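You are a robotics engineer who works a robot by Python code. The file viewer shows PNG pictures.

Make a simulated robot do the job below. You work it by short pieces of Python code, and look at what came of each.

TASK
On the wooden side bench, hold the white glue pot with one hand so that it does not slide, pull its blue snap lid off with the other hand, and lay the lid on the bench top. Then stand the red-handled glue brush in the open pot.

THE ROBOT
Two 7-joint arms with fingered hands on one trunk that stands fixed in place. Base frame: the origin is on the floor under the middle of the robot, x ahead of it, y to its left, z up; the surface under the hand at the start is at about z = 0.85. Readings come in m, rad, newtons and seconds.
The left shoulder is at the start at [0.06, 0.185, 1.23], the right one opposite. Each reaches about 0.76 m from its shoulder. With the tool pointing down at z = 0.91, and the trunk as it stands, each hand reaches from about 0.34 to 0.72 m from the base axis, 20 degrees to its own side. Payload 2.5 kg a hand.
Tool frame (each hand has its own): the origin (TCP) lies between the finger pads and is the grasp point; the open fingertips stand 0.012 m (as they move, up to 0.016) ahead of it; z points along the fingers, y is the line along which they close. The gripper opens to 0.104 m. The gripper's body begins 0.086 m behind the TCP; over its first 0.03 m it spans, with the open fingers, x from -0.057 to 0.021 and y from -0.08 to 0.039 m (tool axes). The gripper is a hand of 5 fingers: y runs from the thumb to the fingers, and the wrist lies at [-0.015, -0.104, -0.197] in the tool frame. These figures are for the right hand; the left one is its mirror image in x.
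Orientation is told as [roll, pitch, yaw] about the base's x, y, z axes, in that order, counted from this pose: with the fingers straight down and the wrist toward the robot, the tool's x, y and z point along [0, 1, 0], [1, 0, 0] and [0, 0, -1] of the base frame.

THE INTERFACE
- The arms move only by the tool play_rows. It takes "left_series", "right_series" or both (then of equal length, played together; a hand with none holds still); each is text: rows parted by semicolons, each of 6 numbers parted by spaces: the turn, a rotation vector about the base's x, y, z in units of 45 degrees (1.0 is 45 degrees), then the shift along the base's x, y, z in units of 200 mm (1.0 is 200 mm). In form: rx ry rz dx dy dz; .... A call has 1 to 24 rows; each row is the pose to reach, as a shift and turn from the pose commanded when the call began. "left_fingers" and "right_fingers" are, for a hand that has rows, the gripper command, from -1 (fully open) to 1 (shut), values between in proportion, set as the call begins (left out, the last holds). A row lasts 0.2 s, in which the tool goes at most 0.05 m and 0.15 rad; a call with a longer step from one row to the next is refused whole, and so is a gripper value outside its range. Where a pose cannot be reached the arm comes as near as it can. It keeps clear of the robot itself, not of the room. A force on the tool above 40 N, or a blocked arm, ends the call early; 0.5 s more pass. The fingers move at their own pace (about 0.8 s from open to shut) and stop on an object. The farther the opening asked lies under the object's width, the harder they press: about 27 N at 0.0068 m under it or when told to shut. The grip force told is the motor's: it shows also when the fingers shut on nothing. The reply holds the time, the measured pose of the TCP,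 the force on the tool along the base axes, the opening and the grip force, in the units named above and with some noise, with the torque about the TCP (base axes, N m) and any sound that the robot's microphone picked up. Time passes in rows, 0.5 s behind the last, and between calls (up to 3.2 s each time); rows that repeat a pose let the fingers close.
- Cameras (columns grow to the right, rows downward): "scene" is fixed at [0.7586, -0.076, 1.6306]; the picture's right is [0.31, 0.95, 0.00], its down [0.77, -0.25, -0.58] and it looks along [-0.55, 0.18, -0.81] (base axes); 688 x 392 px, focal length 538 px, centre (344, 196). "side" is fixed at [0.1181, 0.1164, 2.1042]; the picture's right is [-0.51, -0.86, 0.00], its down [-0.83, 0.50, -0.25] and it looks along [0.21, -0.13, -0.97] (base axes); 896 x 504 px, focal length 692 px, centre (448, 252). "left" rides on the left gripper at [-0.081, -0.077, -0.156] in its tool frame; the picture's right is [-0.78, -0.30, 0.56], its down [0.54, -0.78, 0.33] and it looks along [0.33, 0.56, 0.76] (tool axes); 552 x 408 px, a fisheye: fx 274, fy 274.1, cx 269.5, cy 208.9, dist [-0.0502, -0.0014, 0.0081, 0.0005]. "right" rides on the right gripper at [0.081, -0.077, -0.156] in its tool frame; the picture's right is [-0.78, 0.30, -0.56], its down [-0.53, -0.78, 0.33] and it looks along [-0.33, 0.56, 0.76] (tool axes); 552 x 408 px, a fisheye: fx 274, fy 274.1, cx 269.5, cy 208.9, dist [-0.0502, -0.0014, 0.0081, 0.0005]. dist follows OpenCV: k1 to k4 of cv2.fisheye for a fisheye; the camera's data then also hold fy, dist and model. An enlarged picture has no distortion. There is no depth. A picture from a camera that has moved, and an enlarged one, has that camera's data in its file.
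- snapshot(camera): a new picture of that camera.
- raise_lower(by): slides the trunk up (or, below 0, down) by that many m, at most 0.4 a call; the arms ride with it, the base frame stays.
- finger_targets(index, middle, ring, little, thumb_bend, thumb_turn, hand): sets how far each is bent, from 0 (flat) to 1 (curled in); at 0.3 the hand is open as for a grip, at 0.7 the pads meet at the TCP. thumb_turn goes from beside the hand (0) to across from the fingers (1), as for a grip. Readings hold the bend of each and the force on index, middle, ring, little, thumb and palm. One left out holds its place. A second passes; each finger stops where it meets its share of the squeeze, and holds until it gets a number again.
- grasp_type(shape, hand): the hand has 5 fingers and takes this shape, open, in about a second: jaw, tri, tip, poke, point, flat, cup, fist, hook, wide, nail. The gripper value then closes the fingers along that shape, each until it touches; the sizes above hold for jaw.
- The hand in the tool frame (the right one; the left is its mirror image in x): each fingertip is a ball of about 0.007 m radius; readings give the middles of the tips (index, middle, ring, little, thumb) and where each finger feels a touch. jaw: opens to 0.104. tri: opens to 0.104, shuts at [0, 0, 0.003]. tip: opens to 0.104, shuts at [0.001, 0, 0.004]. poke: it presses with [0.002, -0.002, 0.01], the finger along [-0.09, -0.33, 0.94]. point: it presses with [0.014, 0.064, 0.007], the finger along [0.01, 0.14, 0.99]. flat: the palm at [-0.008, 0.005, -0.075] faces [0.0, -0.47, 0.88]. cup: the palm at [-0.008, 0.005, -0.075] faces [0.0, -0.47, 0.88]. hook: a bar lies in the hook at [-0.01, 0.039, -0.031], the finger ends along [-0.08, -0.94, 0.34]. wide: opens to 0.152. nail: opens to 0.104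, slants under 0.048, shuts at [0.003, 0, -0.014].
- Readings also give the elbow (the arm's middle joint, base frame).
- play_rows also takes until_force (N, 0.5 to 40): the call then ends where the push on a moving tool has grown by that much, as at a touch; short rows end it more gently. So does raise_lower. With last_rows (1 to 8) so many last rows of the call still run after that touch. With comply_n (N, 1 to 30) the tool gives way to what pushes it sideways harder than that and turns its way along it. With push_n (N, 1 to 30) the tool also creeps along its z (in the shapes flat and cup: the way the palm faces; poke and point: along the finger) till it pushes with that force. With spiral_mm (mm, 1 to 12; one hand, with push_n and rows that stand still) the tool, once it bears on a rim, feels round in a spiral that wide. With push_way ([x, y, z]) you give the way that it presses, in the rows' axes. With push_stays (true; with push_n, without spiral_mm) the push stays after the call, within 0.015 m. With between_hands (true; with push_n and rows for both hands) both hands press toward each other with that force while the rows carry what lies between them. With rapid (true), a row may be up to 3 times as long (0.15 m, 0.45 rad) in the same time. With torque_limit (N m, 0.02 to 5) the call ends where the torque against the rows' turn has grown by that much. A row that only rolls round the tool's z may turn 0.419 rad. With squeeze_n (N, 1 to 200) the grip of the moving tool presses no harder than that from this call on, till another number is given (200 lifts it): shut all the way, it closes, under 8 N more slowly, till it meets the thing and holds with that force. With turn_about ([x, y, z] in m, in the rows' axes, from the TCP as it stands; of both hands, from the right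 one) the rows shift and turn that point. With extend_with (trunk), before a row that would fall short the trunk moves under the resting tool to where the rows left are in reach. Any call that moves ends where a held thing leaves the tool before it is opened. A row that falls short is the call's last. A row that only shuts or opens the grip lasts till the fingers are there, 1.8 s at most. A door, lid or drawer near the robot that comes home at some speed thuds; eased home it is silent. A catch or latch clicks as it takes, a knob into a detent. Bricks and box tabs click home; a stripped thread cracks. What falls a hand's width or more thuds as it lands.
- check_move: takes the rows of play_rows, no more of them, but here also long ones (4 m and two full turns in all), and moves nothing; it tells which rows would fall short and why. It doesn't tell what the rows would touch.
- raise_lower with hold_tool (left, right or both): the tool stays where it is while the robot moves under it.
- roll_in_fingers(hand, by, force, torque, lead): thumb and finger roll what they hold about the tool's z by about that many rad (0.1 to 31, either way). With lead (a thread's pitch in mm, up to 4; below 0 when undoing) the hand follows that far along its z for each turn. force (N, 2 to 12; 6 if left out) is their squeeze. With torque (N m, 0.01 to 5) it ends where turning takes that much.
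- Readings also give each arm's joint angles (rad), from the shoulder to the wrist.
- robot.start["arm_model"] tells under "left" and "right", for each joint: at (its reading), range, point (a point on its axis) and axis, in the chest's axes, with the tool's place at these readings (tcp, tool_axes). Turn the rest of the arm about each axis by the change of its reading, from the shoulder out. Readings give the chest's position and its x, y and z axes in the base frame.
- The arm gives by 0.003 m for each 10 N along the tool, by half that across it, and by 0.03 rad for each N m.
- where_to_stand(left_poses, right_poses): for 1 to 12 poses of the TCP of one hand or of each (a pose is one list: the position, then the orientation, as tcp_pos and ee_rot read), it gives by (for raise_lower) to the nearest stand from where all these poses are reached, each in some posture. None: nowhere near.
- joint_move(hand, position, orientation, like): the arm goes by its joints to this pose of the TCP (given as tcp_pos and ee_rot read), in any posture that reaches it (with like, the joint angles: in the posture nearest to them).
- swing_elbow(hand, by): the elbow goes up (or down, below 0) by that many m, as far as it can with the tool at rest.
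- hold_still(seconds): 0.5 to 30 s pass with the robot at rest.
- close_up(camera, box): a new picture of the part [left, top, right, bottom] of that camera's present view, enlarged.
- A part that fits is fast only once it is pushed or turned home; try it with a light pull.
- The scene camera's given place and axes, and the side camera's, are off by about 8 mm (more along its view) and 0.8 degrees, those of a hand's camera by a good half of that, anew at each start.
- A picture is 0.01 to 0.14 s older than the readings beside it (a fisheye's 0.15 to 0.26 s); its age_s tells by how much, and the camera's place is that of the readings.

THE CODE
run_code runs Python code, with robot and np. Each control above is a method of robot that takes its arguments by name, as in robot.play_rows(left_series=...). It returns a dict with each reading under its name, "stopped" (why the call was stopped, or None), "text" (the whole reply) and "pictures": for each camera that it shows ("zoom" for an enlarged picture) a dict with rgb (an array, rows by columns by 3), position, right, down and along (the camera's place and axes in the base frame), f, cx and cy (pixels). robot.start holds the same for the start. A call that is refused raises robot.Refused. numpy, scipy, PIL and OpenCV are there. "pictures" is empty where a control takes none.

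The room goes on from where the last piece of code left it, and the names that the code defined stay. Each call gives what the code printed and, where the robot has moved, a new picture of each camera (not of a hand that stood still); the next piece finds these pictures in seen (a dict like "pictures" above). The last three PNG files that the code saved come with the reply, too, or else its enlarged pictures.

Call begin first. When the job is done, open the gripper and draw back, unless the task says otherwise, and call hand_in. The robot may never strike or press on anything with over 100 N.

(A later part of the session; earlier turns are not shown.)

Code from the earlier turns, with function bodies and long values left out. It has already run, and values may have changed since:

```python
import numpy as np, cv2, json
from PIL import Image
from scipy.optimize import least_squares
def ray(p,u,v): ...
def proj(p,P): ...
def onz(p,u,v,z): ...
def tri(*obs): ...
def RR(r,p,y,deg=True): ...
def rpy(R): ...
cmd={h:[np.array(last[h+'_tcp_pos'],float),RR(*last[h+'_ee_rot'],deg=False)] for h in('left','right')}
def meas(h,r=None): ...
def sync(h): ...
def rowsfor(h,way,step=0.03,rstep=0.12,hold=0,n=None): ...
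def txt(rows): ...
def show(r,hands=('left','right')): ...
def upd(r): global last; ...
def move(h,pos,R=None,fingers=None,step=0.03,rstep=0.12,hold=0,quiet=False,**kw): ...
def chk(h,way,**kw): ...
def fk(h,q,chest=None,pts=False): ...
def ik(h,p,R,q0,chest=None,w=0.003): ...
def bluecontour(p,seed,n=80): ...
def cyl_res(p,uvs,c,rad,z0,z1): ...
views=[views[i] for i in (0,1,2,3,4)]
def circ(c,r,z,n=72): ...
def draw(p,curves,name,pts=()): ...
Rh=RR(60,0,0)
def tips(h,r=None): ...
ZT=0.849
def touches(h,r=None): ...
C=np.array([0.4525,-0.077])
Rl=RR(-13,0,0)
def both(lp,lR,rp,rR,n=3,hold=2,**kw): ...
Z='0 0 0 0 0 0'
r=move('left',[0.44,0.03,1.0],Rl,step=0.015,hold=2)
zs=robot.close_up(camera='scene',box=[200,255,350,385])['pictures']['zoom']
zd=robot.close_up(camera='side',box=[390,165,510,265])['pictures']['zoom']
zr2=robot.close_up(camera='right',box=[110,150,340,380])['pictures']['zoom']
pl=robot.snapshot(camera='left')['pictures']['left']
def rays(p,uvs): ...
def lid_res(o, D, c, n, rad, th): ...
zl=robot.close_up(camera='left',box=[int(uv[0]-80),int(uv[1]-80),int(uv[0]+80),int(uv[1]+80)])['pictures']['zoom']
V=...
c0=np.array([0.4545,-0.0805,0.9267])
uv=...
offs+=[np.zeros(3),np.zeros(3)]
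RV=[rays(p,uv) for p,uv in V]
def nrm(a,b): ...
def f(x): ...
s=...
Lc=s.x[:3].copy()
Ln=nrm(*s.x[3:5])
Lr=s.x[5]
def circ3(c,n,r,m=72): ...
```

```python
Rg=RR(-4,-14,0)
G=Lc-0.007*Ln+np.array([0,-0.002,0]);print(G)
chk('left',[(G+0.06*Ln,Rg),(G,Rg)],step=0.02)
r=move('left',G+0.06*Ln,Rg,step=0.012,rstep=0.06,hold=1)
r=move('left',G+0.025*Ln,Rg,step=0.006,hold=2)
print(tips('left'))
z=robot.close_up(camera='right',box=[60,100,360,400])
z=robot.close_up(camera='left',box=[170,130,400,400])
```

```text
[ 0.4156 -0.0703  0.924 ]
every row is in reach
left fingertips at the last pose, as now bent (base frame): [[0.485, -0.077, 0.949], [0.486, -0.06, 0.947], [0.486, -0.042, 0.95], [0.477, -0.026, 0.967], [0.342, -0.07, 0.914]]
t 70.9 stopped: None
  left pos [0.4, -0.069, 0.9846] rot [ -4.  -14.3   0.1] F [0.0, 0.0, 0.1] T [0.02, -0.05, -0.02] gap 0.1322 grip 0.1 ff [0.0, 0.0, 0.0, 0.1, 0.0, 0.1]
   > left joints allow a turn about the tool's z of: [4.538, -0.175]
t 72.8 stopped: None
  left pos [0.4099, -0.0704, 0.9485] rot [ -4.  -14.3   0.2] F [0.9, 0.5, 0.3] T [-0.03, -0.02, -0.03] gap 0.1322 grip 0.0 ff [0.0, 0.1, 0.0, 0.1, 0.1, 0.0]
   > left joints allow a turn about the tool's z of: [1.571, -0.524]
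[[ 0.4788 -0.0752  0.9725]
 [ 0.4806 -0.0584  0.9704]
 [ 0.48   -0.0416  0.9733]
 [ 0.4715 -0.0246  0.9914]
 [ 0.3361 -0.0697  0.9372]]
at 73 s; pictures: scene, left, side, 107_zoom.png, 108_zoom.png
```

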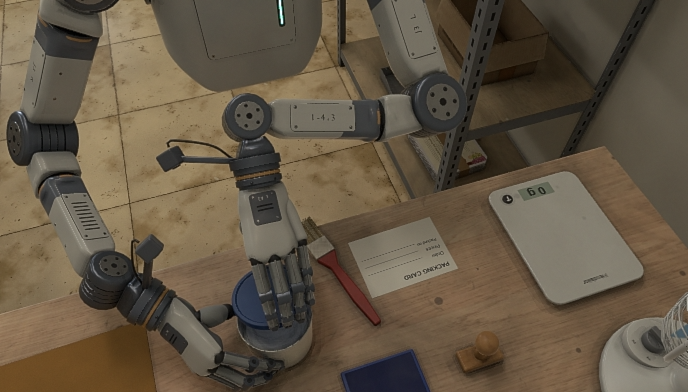

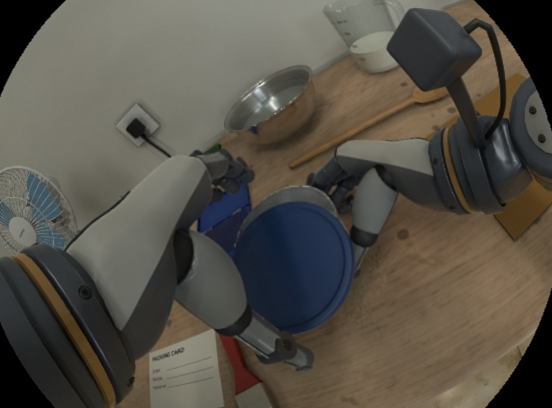

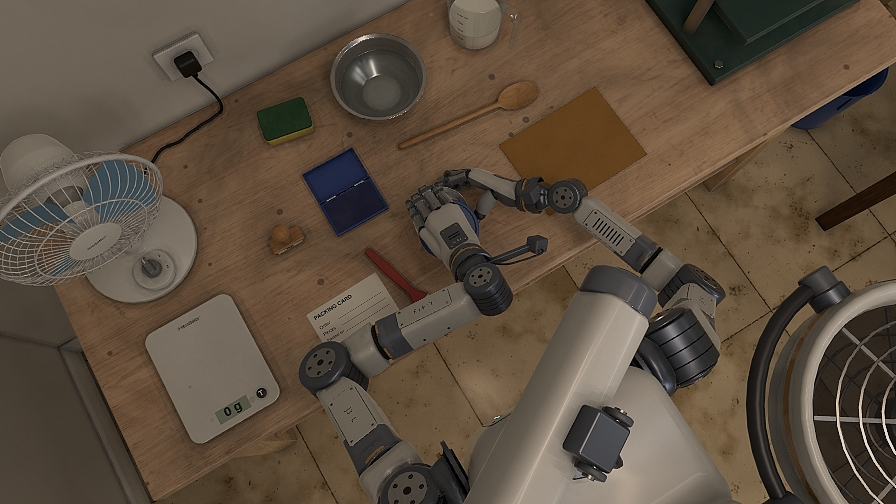

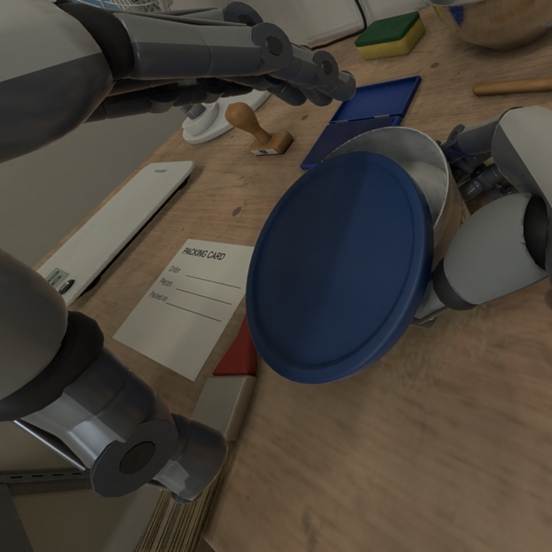

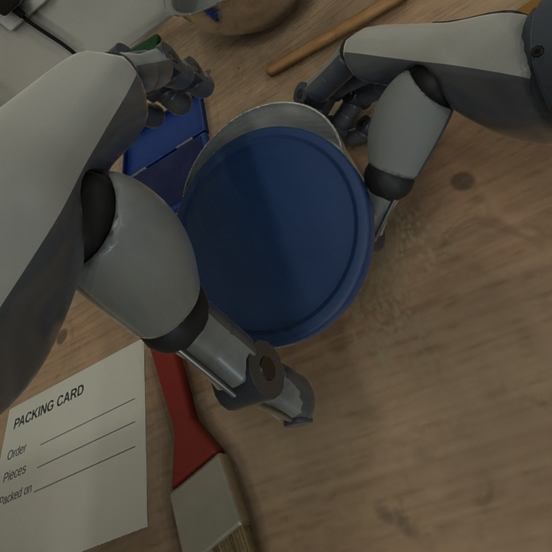

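```python
r=move('left',G,Rg,step=0.003,until_force=2.5)
r=move('left',G,Rg,fingers=-0.58,hold=3)
print(tips('left'),touches('left',r))
z=robot.close_up(camera='right',box=[90,130,350,400]);zz1=z['pictures']['zoom']
print(proj(zz1,tips('left')))
z=robot.close_up(camera='scene',box=[200,240,360,385])
z=robot.close_up(camera='left',box=[170,130,400,400])
```

```text
t 75.1 stopped: None
  left pos [0.4153, -0.0703, 0.925] rot [ -4.  -14.3   0.2] F [0.1, -0.3, -0.3] T [-0.02, 0.04, 0.02] gap 0.1322 grip 0.0 ff [0.1, 0.1, 0.0, 0.0, 0.1, 0.0]
   > left joints allow a turn about the tool's z of: [1.396, -0.524]
t 76.8 stopped: None
  left pos [0.4154, -0.0703, 0.9252] rot [ -4.  -14.3   0.2] F [-0.6, 0.4, 0.3] T [0.03, -0.01, -0.01] gap 0.1197 grip 0.0 ff [0.0, 0.0, 0.0, 0.1, 0.0, 0.0]
   > left joints allow a turn about the tool's z of: [1.396, -0.524]
[[ 0.4782 -0.0758  0.9438]
 [ 0.4799 -0.0586  0.9419]
 [ 0.4789 -0.0415  0.9433]
 [ 0.4708 -0.0264  0.9588]
 [ 0.3486 -0.0698  0.9112]] None
[[339.6145  88.9955]
 [315.1747  91.5628]
 [287.4442  93.1237]
 [238.6703  84.4242]
 [219.8323 432.8847]]
at 77 s; pictures: scene, left, side, 112_zoom.png, 113_zoom.png, 114_zoom.png
```

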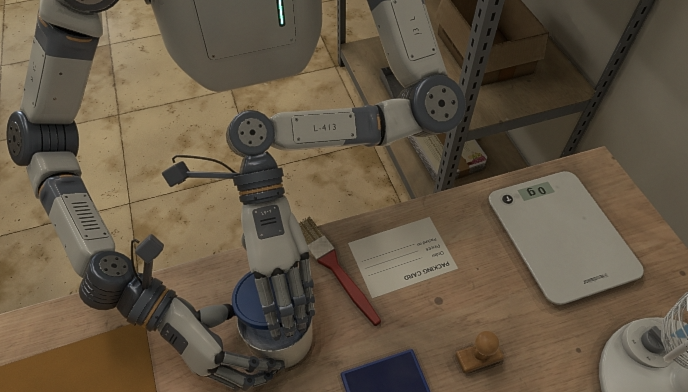

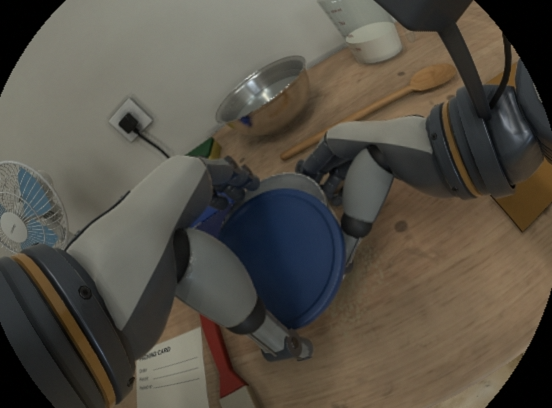

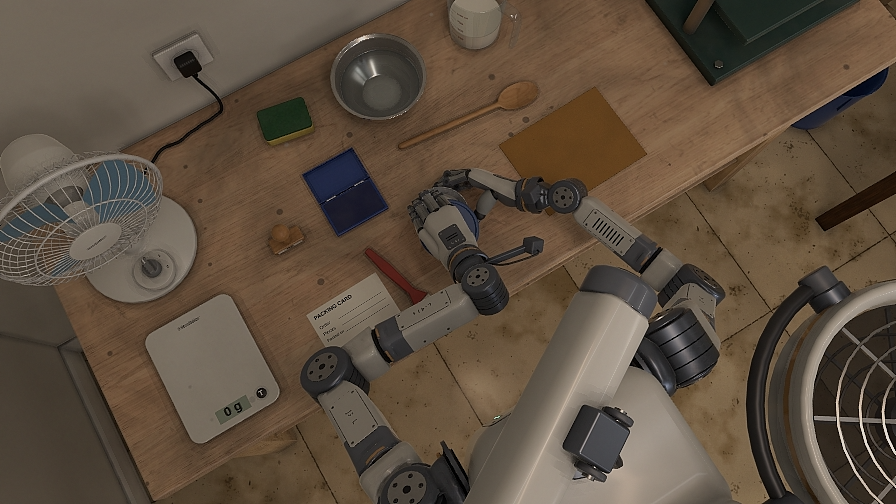

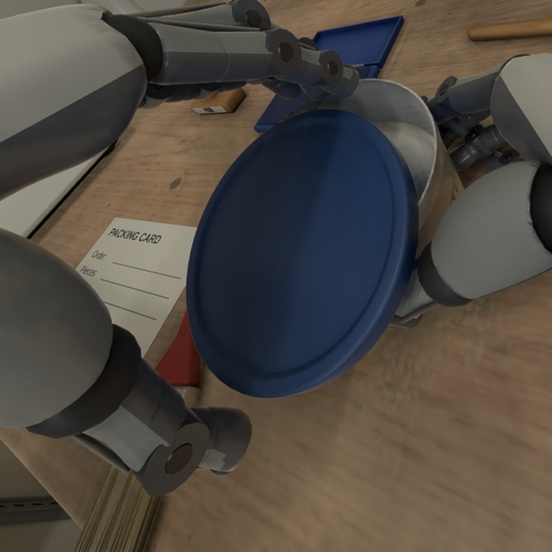

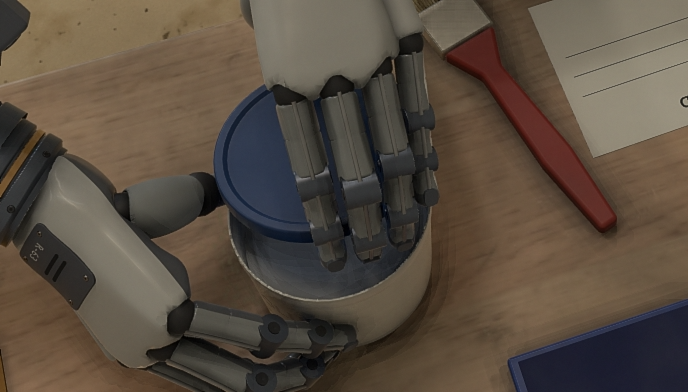

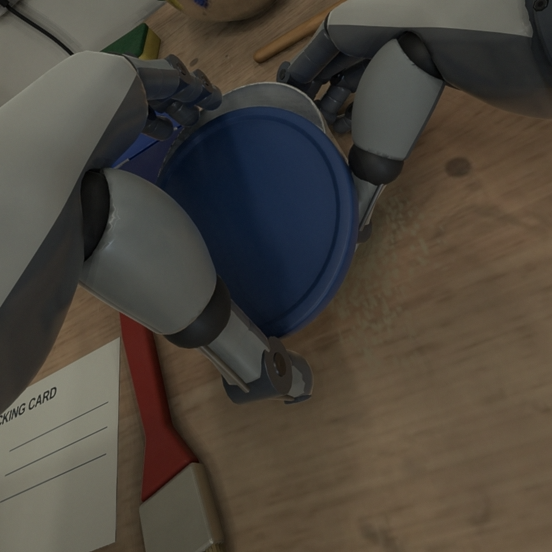

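```python
G2=G-0.002*Ln+np.array([-0.0005,0,0])
r=move('left',G2,Rg,step=0.001,hold=1,quiet=True)
r=move('left',G2,Rg,fingers=1,hold=8,squeeze_n=6)
print(tips('left'),touches('left',r),r['left_fingertips'],r.get('left_touch'));show(r,('right',))
z=robot.close_up(camera='right',box=[90,130,350,400])
z=robot.close_up(camera='scene',box=[200,240,360,385])
z=robot.close_up(camera='left',box=[170,130,400,400])
```

```text
t 80.0 stopped: None
  left pos [0.4155, -0.0702, 0.924] rot [ -4.  -14.3   0.2] F [-1.1, 1.0, 1.3] T [-0.01, -0.05, 0.02] gap 0.0978 grip 6.0 ff [4.2, 1.7, 0.1, 0.0, 6.8, 0.1]
   > left joints allow a turn about the tool's z of: [1.396, -0.524]
[[ 0.4744 -0.0765  0.9383]
 [ 0.4744 -0.0592  0.9332]
 [ 0.4701 -0.042   0.9362]
 [ 0.4642 -0.0264  0.9503]
 [ 0.3576 -0.0706  0.9081]] [array([ 0.4672, -0.0743,  0.9417]), array([ 0.4687, -0.0604,  0.9329]), None, None, array([ 0.3623, -0.0698,  0.9163])] [[-0.0064, 0.0606, 0.0011], [0.0112, 0.0594, 0.0048], [0.0281, 0.056, -0.0003], [0.0426, 0.0538, -0.0165], [-0.0001, -0.06, 0.0012]] [[-0.0046, 0.0545, -0.0041], [0.0099, 0.0538, 0.0038], None, None, [0.0002, -0.0535, -0.0057]]
t 80.0 stopped: None
  right pos [0.453, -0.0905, 0.8852] rot [59.4 -0.5  0.6] F [0.2, -0.6, 1.7] T [-0.08, 0.0, 0.06] gap 0.0886 grip 23.6 ff [10.9, 7.0, 0.0, 2.4, 16.3, 0.0]
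   > left joints allow a turn about the tool's z of: [1.396, -0.524]
at 80 s; pictures: scene, left, side, 118_zoom.png, 119_zoom.png, 120_zoom.png
```

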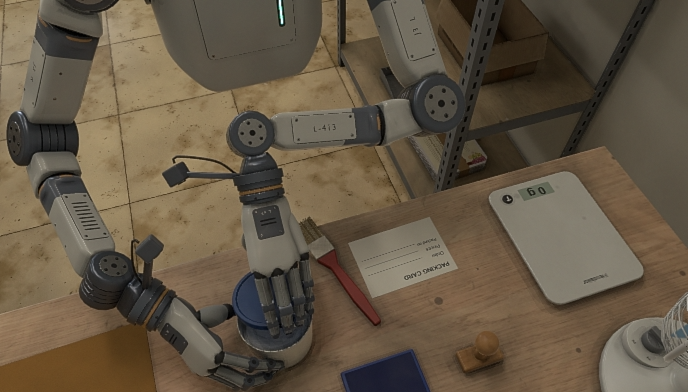

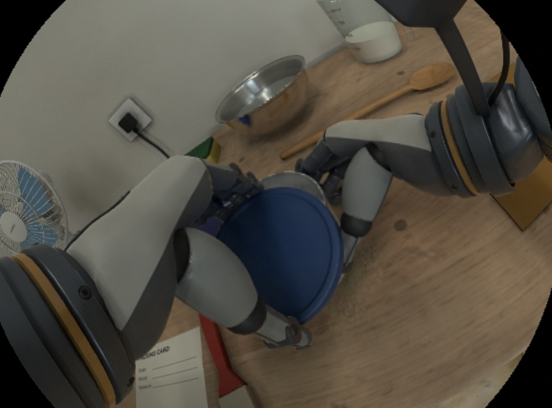

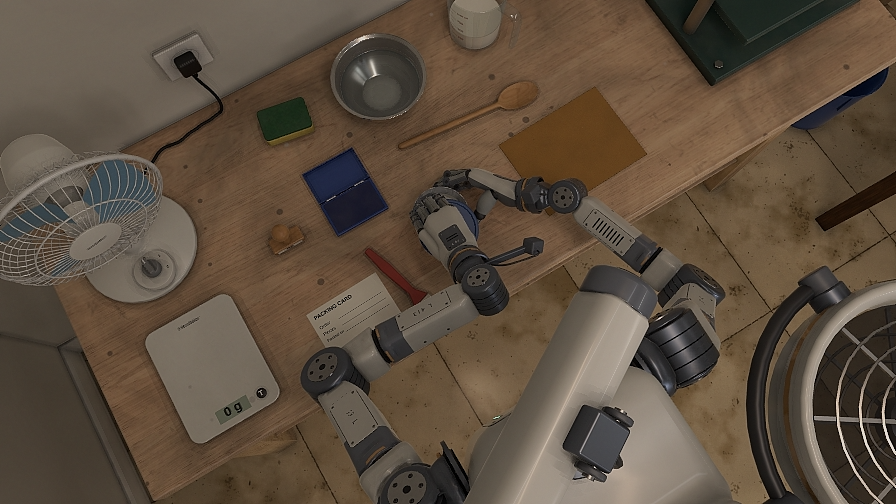

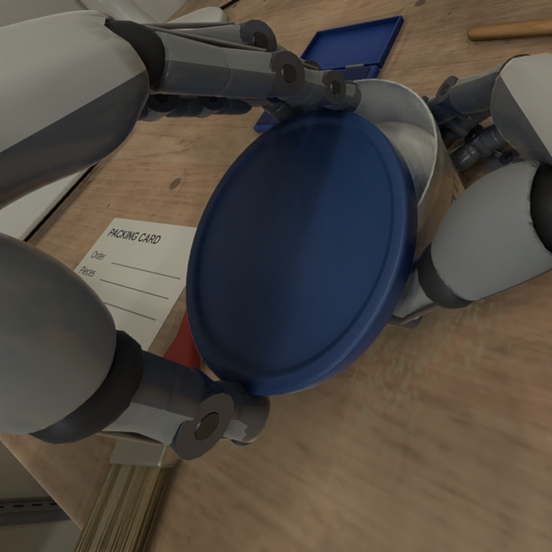

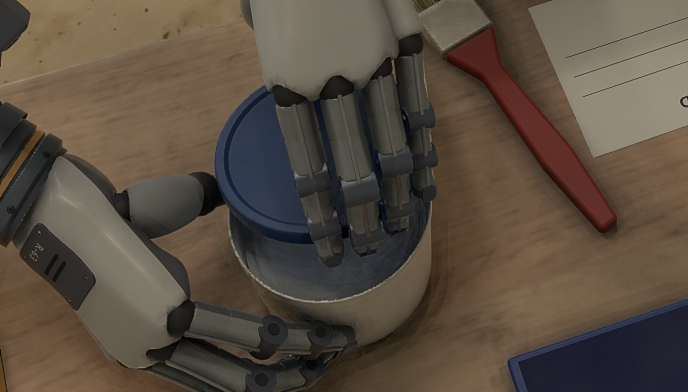

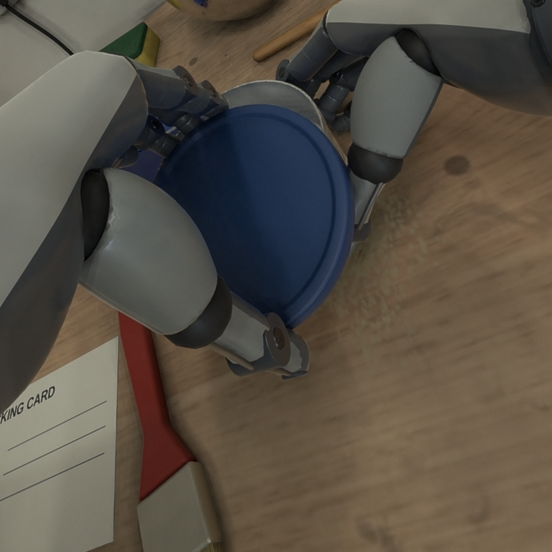

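```python
r=move('left',G2+np.array([-0.002,0,0.008]),Rg,step=0.002,hold=1)
print(r['left_fingertips'],r.get('left_touch'))
ok=r['left_finger forces'][4]>3 and not r['stopped']
if ok:
    r=move('left',G2+np.array([-0.005,0.002,0.035]),Rg,step=0.004,hold=1)
    print(r['left_fingertips'],r.get('left_touch'));show(r,('right',))
def ortho(p,z,x0=0.25,x1=0.8,y0=-0.35,y1=0.5,res=0.001,off=np.zeros(3)):
    xs=np.arange(x1,x0,-res);ys=np.arange(y1,y0,-res);X,Y=np.meshgrid(xs,ys,indexing='ij')
    uv=proj(p,np.c_[X.ravel(),Y.ravel(),np.full(X.size,z)]-off).astype(np.float32)
    im=cv2.remap(p['rgb'],uv[:,0].reshape(X.shape),uv[:,1].reshape(X.shape),cv2.INTER_LINEAR)
    for x in np.arange(np.ceil(x0*20)/20,x1,0.05):
        v=int(round((x1-x)/res));cv2.line(im,(0,v),(12,v),(255,255,0),1);cv2.putText(im,'%.2f'%x,(14,v+4),0,0.4,(255,255,0))
        for y in np.arange(np.ceil(y0*20)/20,y1,0.05): cv2.circle(im,(int(round((y1-y)/res)),v),1,(255,255,0),-1)
    for y in np.arange(np.ceil(y0*20)/20,y1,0.05):
        u=int(round((y1-y)/res));cv2.putText(im,'%.2f'%y,(u-16,12),0,0.4,(255,255,0))
    return im
Image.fromarray(ortho(robot.snapshot(camera='side')['pictures']['side'],ZT,off=offs[1])).save('o1.png')
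```

```text
t 81.5 stopped: None
  left pos [0.4135, -0.0702, 0.9309] rot [ -4.  -14.3   0.1] F [-0.6, 0.7, 0.5] T [0.0, -0.02, -0.03] gap 0.1099 grip 6.4 ff [4.4, 1.3, 0.1, 0.0, 5.8, 0.0]
   > left joints allow a turn about the tool's z of: [1.571, -0.524]
[[-0.0064, 0.0606, 0.0011], [0.011, 0.0595, 0.0034], [0.0281, 0.056, -0.0003], [0.0426, 0.0538, -0.0165], [0.0008, -0.0597, 0.0002]] [[-0.0051, 0.0554, -0.0029], [0.01, 0.0542, 0.0026], None, None, [0.0015, -0.0546, -0.0043]]
t 83.3 stopped: None
  left pos [0.4095, -0.0699, 0.958] rot [ -3.8 -13.9   0.1] F [0.7, -0.4, -0.3] T [0.0, -0.02, -0.05] gap 0.1091 grip 6.0 ff [4.6, 1.2, 0.0, 0.0, 5.8, 0.0]
   > left joints allow a turn about the tool's z of: [4.363, -0.349]
[[-0.0067, 0.0602, 0.0017], [0.0102, 0.0581, 0.0034], [0.0281, 0.056, -0.0003], [0.0426, 0.0538, -0.0165], [0.0, -0.0598, 0.0005]] [[-0.0047, 0.0552, -0.0031], [0.0092, 0.054, 0.0036], None, None, [-0.0001, -0.0543, -0.0053]]
t 83.3 stopped: None
  right pos [0.453, -0.0904, 0.8853] rot [59.3 -0.5  0.5] F [0.5, -0.5, 2.2] T [-0.07, -0.02, 0.04] gap 0.0886 grip 24.5 ff [10.7, 6.7, 0.1, 2.3, 16.4, 0.0]
   > left joints allow a turn about the tool's z of: [4.363, -0.349]
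at 83 s; pictures: scene, left, side, o1.png
```

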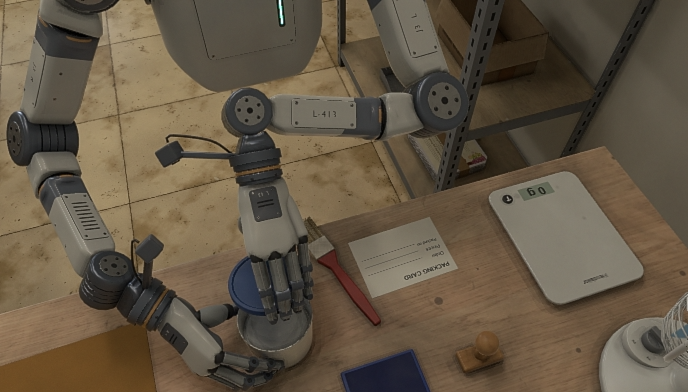

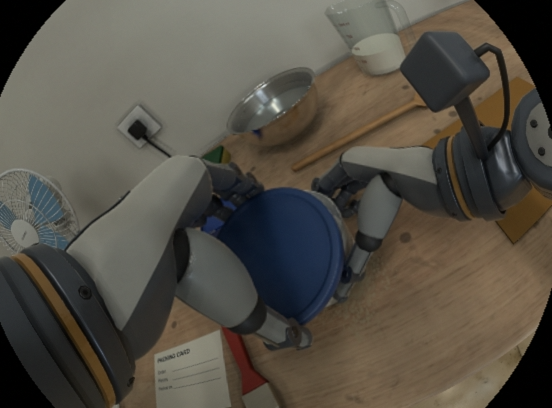

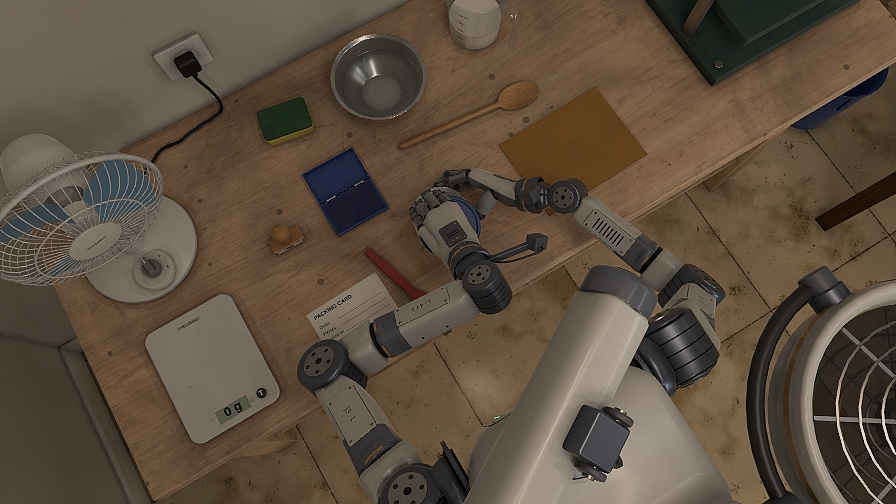

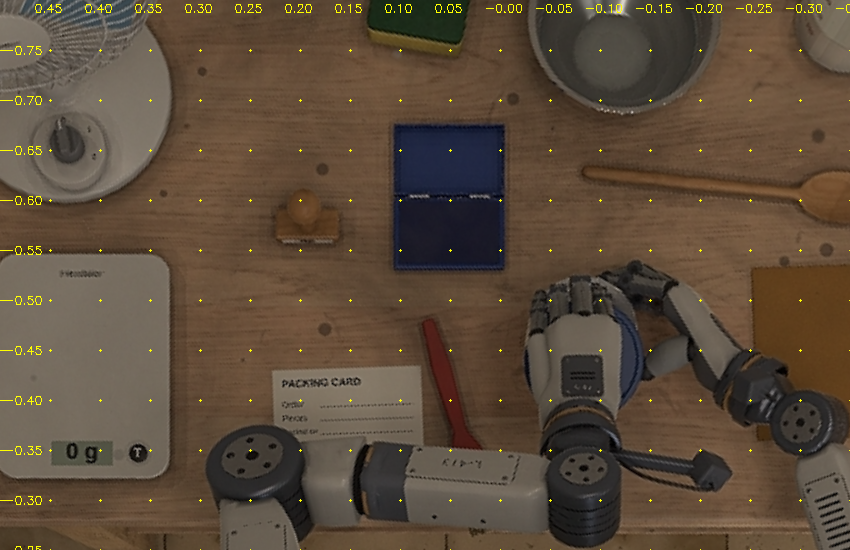

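```python
Rp=RR(-3,0,0)
r=move('left',[0.44,0.05,0.975],RR(-3.5,-7,0),step=0.012,rstep=0.03)
r=move('left',[0.494,0.258,0.95],Rp,step=0.014,rstep=0.03)
r=move('left',[0.494,0.258,0.885],Rp,step=0.008,hold=2)
print(tips('left'),r['left_fingertips'],r.get('left_touch'),r['chest position']);show(r,('right',))
z=robot.close_up(camera='left',box=[170,130,400,400]);zl=z['pictures']['zoom']
zs=robot.close_up(camera='scene',box=[430,220,610,380])['pictures']['zoom']
zp=robot.close_up(camera='scene',box=[200,255,350,385])['pictures']['zoom']
```

```text
t 85.9 stopped: None
  left pos [0.439, 0.0505, 0.9765] rot [-3.5 -7.3 -0.2] F [0.4, -0.6, -0.1] T [-0.05, -0.01, -0.01] gap 0.1066 grip 5.6 ff [5.0, 1.1, 0.0, 0.1, 6.4, 0.0]
   > left joints allow a turn about the tool's z of: [4.014, -0.524]
t 89.4 stopped: None
  left pos [0.493, 0.259, 0.9519] rot [-2.9 -0.3 -0.1] F [0.5, -0.7, 0.5] T [0.02, -0.02, 0.0] gap 0.0977 grip 6.2 ff [5.1, 1.4, 0.0, 0.1, 6.4, 0.1]
   > left joints allow a turn about the tool's z of: [2.094, -2.618]
t 92.1 stopped: None
  left pos [0.4933, 0.2575, 0.8865] rot [-2.8 -0.1 -0.1] F [0.1, 0.6, 0.0] T [0.03, -0.01, 0.01] gap 0.0981 grip 5.8 ff [4.7, 1.4, 0.0, 0.0, 6.2, 0.1]
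   > left joints allow a turn about the tool's z of: [1.745, -2.443]
[[0.5535 0.2506 0.8853]
 [0.5528 0.2681 0.8816]
 [0.5494 0.2855 0.8855]
 [0.5472 0.3007 0.901 ]
 [0.4337 0.2581 0.8858]] [[-0.0067, 0.0602, 0.0017], [0.011, 0.0595, 0.0045], [0.0281, 0.056, -0.0003], [0.0426, 0.0538, -0.0165], [0.0005, -0.0596, 0.0006]] [[-0.0053, 0.055, -0.0019], [0.01, 0.0538, 0.0032], None, None, [0.0004, -0.0538, -0.0055]] [-0.0005, -0.0003, 1.2309]
t 92.1 stopped: None
  right pos [0.453, -0.0906, 0.8854] rot [59.2 -0.6  0.5] F [0.9, -0.8, 1.4] T [-0.11, -0.04, 0.07] gap 0.0893 grip 23.9 ff [10.5, 6.6, 0.0, 2.6, 16.5, 0.0]
   > left joints allow a turn about the tool's z of: [1.745, -2.443]
at 92 s; pictures: scene, left, side, 129_zoom.png, 130_zoom.png, 131_zoom.png
```

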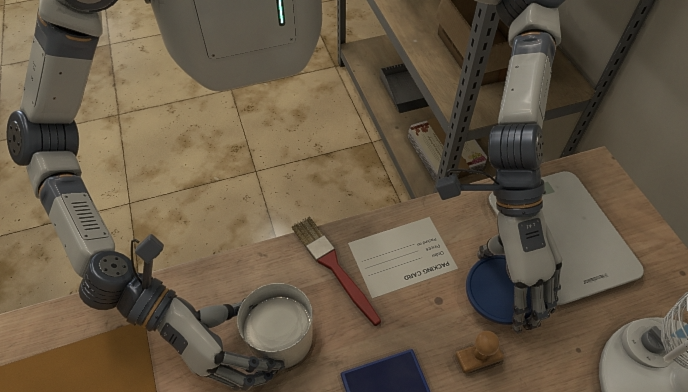

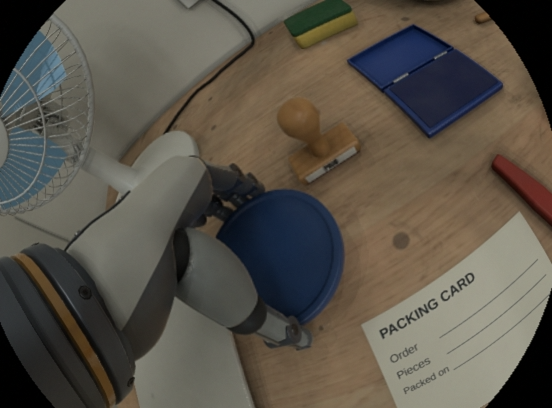

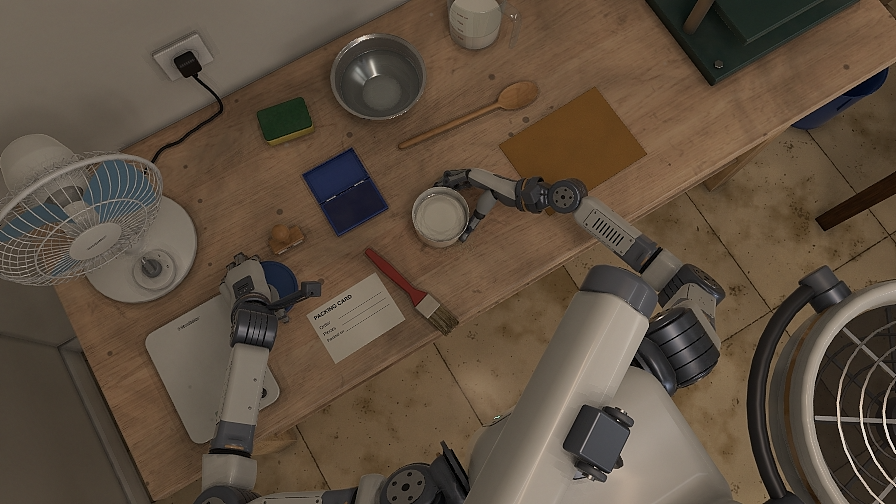

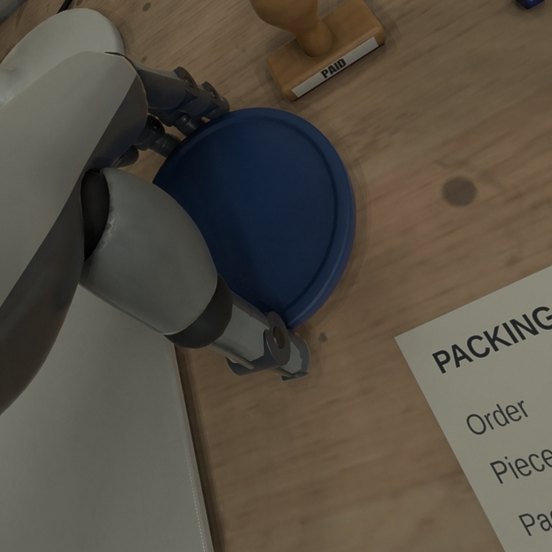

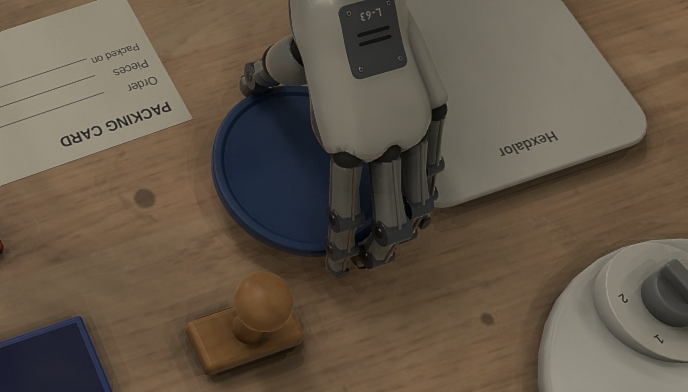

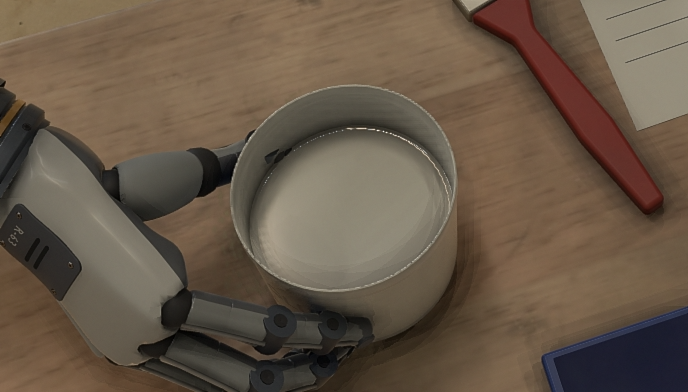

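```python
r=move('left',[0.494,0.257,0.868],RR(-1,0,0),step=0.004)
r=move('left',[0.494,0.257,0.853],RR(-1,0,0),step=0.001,until_force=2)
print(tips('left'),touches('left',r))
z=robot.close_up(camera='left',box=[170,130,400,400])
```

```text
t 93.6 stopped: None
  left pos [0.4944, 0.2556, 0.8704] rot [-1.2 -0.1 -0.1] F [0.1, 0.4, -0.7] T [-0.02, -0.01, 0.01] gap 0.0981 grip 6.4 ff [4.7, 1.3, 0.0, 0.1, 6.2, 0.0]
   > left joints allow a turn about the tool's z of: [1.745, -2.443]
t 96.4 stopped: stopped in row 11 (left hand): the force on the tool changed by as much as was asked; the commanded pose now lies on the row's line, as far along as the tool got
  left pos [0.4947, 0.2568, 0.8613] rot [-1.1 -0.3  0. ] F [1.4, 0.7, 0.3] T [0.03, -0.05, -0.02] gap 0.0989 grip 5.8 ff [4.8, 2.6, 0.0, 0.1, 6.4, 0.1]
   > left joints allow a turn about the tool's z of: [1.745, -2.269]
   > stopped in row 11 (left hand): the force on the tool changed by as much as was asked; the commanded pose now lies on the row's line, as far along as the tool got
[[0.5549 0.2501 0.86  ]
 [0.5532 0.2678 0.8581]
 [0.5507 0.2849 0.8613]
 [0.5484 0.2997 0.8773]
 [0.4351 0.2573 0.8604]] [array([0.5502, 0.252 , 0.8633]), array([0.5507, 0.2678, 0.8568]), None, None, array([0.4402, 0.2565, 0.8658])]
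at 96 s; pictures: scene, left, side, 135_zoom.png
```

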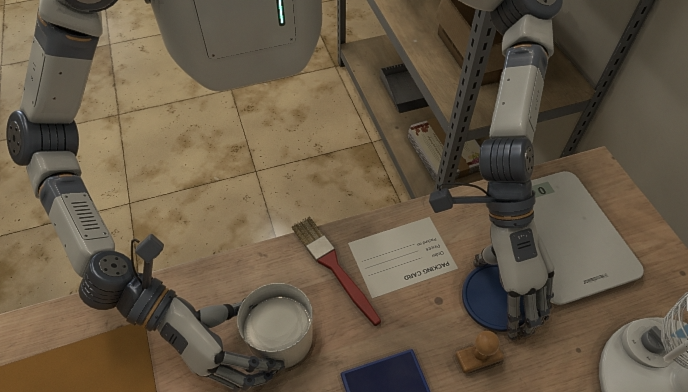

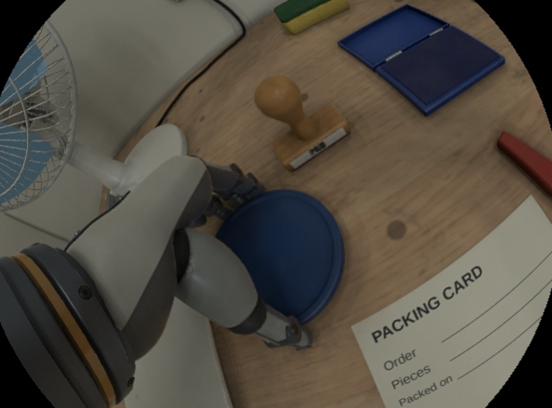

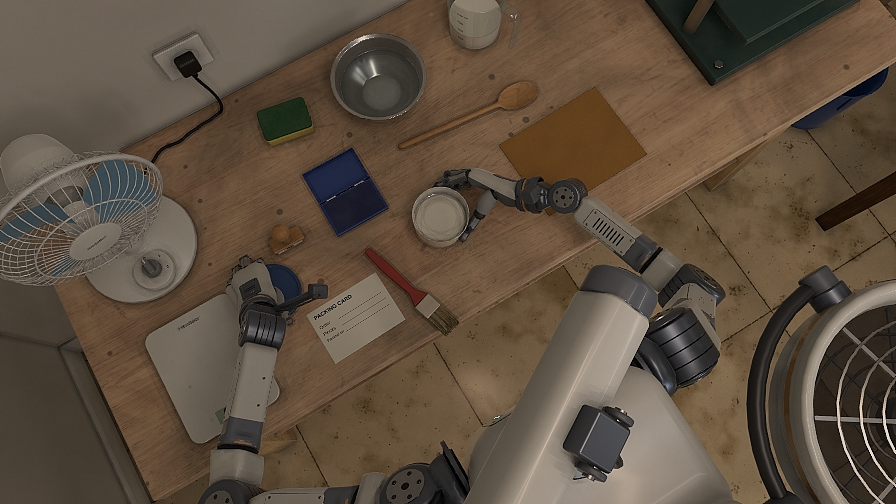

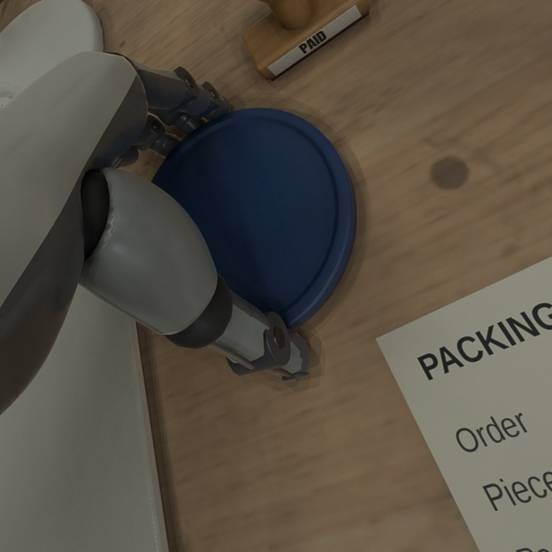

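```python
for g in (-0.48,-0.7):
    r=upd(robot.play_rows(left_series='; '.join([Z]*4),left_fingers=g));show(r,('left',))
sync('left')
r=move('left',[0.494,0.257,0.90],RR(-1,0,0),step=0.006)
r=move('left',[0.46,0.21,1.0],RR(0,0,0),step=0.02,hold=1)
zs=robot.close_up(camera='scene',box=[430,240,590,380])['pictures']['zoom']
r=move('right',cmd['right'][0],Rh,fingers=1,hold=4,squeeze_n=6)
print(tips('right'),touches('right',r))
zp=robot.close_up(camera='scene',box=[200,255,350,385])['pictures']['zoom']
```

```text
t 97.8 stopped: None
  left pos [0.4946, 0.2568, 0.861] rot [-1.1 -0.2 -0.1] F [-0.3, -0.9, -0.6] T [-0.02, -0.02, 0.02] gap 0.1119 grip 0.1 ff [0.1, 0.0, 0.0, 0.0, 0.1, 0.1]
   > left joints allow a turn about the tool's z of: [1.745, -2.269]
t 99.0 stopped: None
  left pos [0.4945, 0.2569, 0.8609] rot [-1.1 -0.2 -0.1] F [0.0, -0.8, -0.1] T [-0.01, 0.0, 0.03] gap 0.1306 grip 0.1 ff [0.0, 0.0, 0.0, 0.0, 0.0, 0.0]
   > left joints allow a turn about the tool's z of: [1.745, -2.269]
t 100.7 stopped: None
  left pos [0.4938, 0.2569, 0.8994] rot [-1.1 -0.2  0. ] F [0.0, 0.9, -0.3] T [0.0, 0.03, 0.0] gap 0.1306 grip 0.1 ff [0.0, 0.1, 0.0, 0.1, 0.0, 0.0]
   > left joints allow a turn about the tool's z of: [1.92, -2.443]
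t 102.6 stopped: None
  left pos [0.4606, 0.2098, 1.0002] rot [0.3 0.2 0.1] F [-0.2, -0.9, 0.3] T [0.04, 0.03, 0.0] gap 0.1306 grip 0.1 ff [0.1, 0.0, 0.1, 0.2, 0.1, 0.1]
   > left joints allow a turn about the tool's z of: [3.491, -2.269]
t 103.8 stopped: None
  right pos [0.453, -0.0909, 0.8859] rot [59.1 -0.5  0.6] F [-0.8, -0.6, 0.2] T [-0.03, 0.01, -0.01] gap 0.0898 grip 6.4 ff [2.2, 2.4, 0.0, 1.5, 4.6, 0.0]
   > right joints allow a turn about the tool's z of: [0.0, -1.396]
[[ 0.5013 -0.0818  0.8892]
 [ 0.4978 -0.0928  0.8744]
 [ 0.4951 -0.1046  0.8633]
 [ 0.4973 -0.1231  0.8571]
 [ 0.3993 -0.0898  0.8828]] [array([ 0.4965, -0.0812,  0.8899]), array([ 0.4918, -0.0918,  0.8734]), None, array([ 0.5023, -0.1228,  0.8499]), array([ 0.4109, -0.1018,  0.8967])]
at 104 s; pictures: scene, left, side, 141_zoom.png, 143_zoom.png
```

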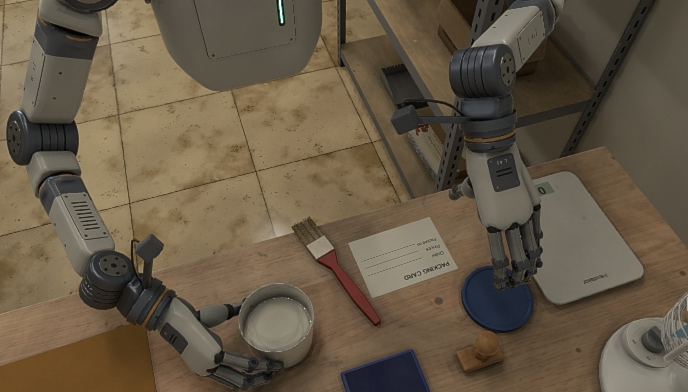

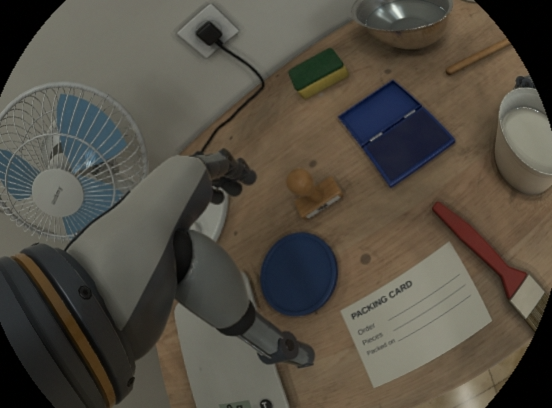

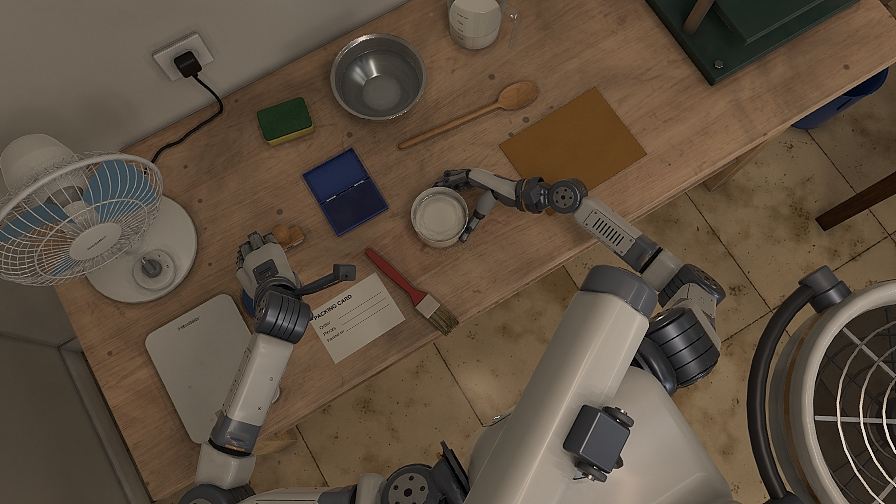

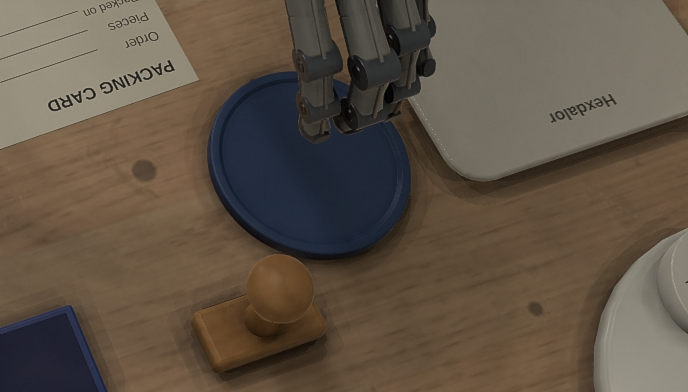

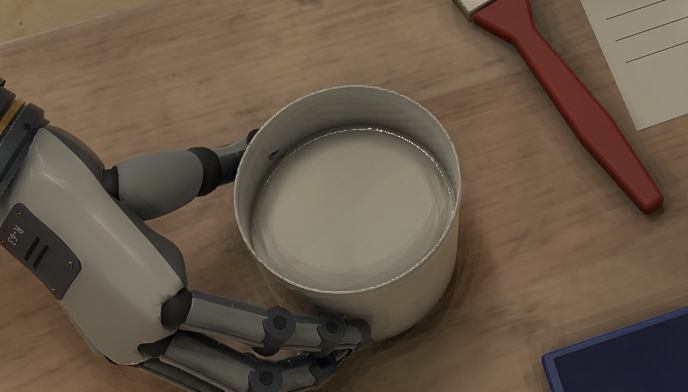

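```python
for gap in (0.096,0.101,0.107,0.118,0.15):
    r=upd(robot.play_rows(right_series='; '.join([Z]*3),right_fingers=1-2*gap/0.152));show(r,('right',))
zp=robot.close_up(camera='scene',box=[200,255,350,385])['pictures']['zoom']
r=move('right',[0.4535,-0.16,0.91],Rh,step=0.01,hold=2)
zp=robot.close_up(camera='scene',box=[200,255,350,385])['pictures']['zoom']
pr=robot.snapshot(camera='right')['pictures']['right'];uv=proj(pr,[0.448,-0.075,0.895])[0]
zq=robot.close_up(camera='right',box=[int(uv[0]-80),int(uv[1]-80),int(uv[0]+80),int(uv[1]+80)])['pictures']['zoom']
```

```text
t 105.4 stopped: None
  right pos [0.4532, -0.0907, 0.886] rot [59.3 -0.5  0.6] F [-1.5, 0.5, -0.3] T [0.02, -0.03, -0.02] gap 0.0958 grip 0.0 ff [0.0, 0.0, 0.0, 0.0, 0.2, 0.0]
   > right joints allow a turn about the tool's z of: [0.0, -1.396]
t 106.6 stopped: None
  right pos [0.4533, -0.0908, 0.886] rot [59.2 -0.5  0.6] F [-0.2, -1.0, -0.4] T [-0.03, 0.02, -0.01] gap 0.0958 grip 0.0 ff [0.0, 0.1, 0.0, 0.1, 0.0, 0.0]
   > right joints allow a turn about the tool's z of: [0.0, -1.396]
t 112.2 stopped: None
  right pos [0.4533, -0.0907, 0.886] rot [59.2 -0.5  0.6] F [-0.3, -0.2, -0.6] T [0.02, 0.02, 0.03] gap 0.0978 grip 0.1 ff [0.1, 0.1, 0.0, 0.0, 0.0, 0.0]
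   > right joints allow a turn about the tool's z of: [0.0, -1.396]
t 117.9 stopped: None
  right pos [0.4533, -0.0907, 0.886] rot [59.2 -0.5  0.6] F [0.8, 0.8, -0.9] T [-0.03, 0.0, 0.01] gap 0.114 grip 0.1 ff [0.0, 0.1, 0.1, 0.1, 0.0, 0.1]
   > right joints allow a turn about the tool's z of: [0.0, -1.396]
t 119.3 stopped: None
  right pos [0.4533, -0.0907, 0.886] rot [59.2 -0.5  0.6] F [-1.2, 0.3, 0.2] T [0.0, -0.02, 0.02] gap 0.1492 grip 0.1 ff [0.0, 0.1, 0.1, 0.0, 0.0, 0.1]
   > right joints allow a turn about the tool's z of: [0.0, -1.396]
t 121.4 stopped: None
  right pos [0.4525, -0.1598, 0.911] rot [59.2 -0.4  0.6] F [0.3, 0.6, -0.1] T [0.01, -0.01, 0.04] gap 0.1492 grip 0.0 ff [0.0, 0.1, 0.0, 0.0, 0.1, 0.0]
   > right joints allow a turn about the tool's z of: [2.618, -1.222]
at 121 s; pictures: scene, right, side, 150_zoom.png, 152_zoom.png, 154_zoom.png
```

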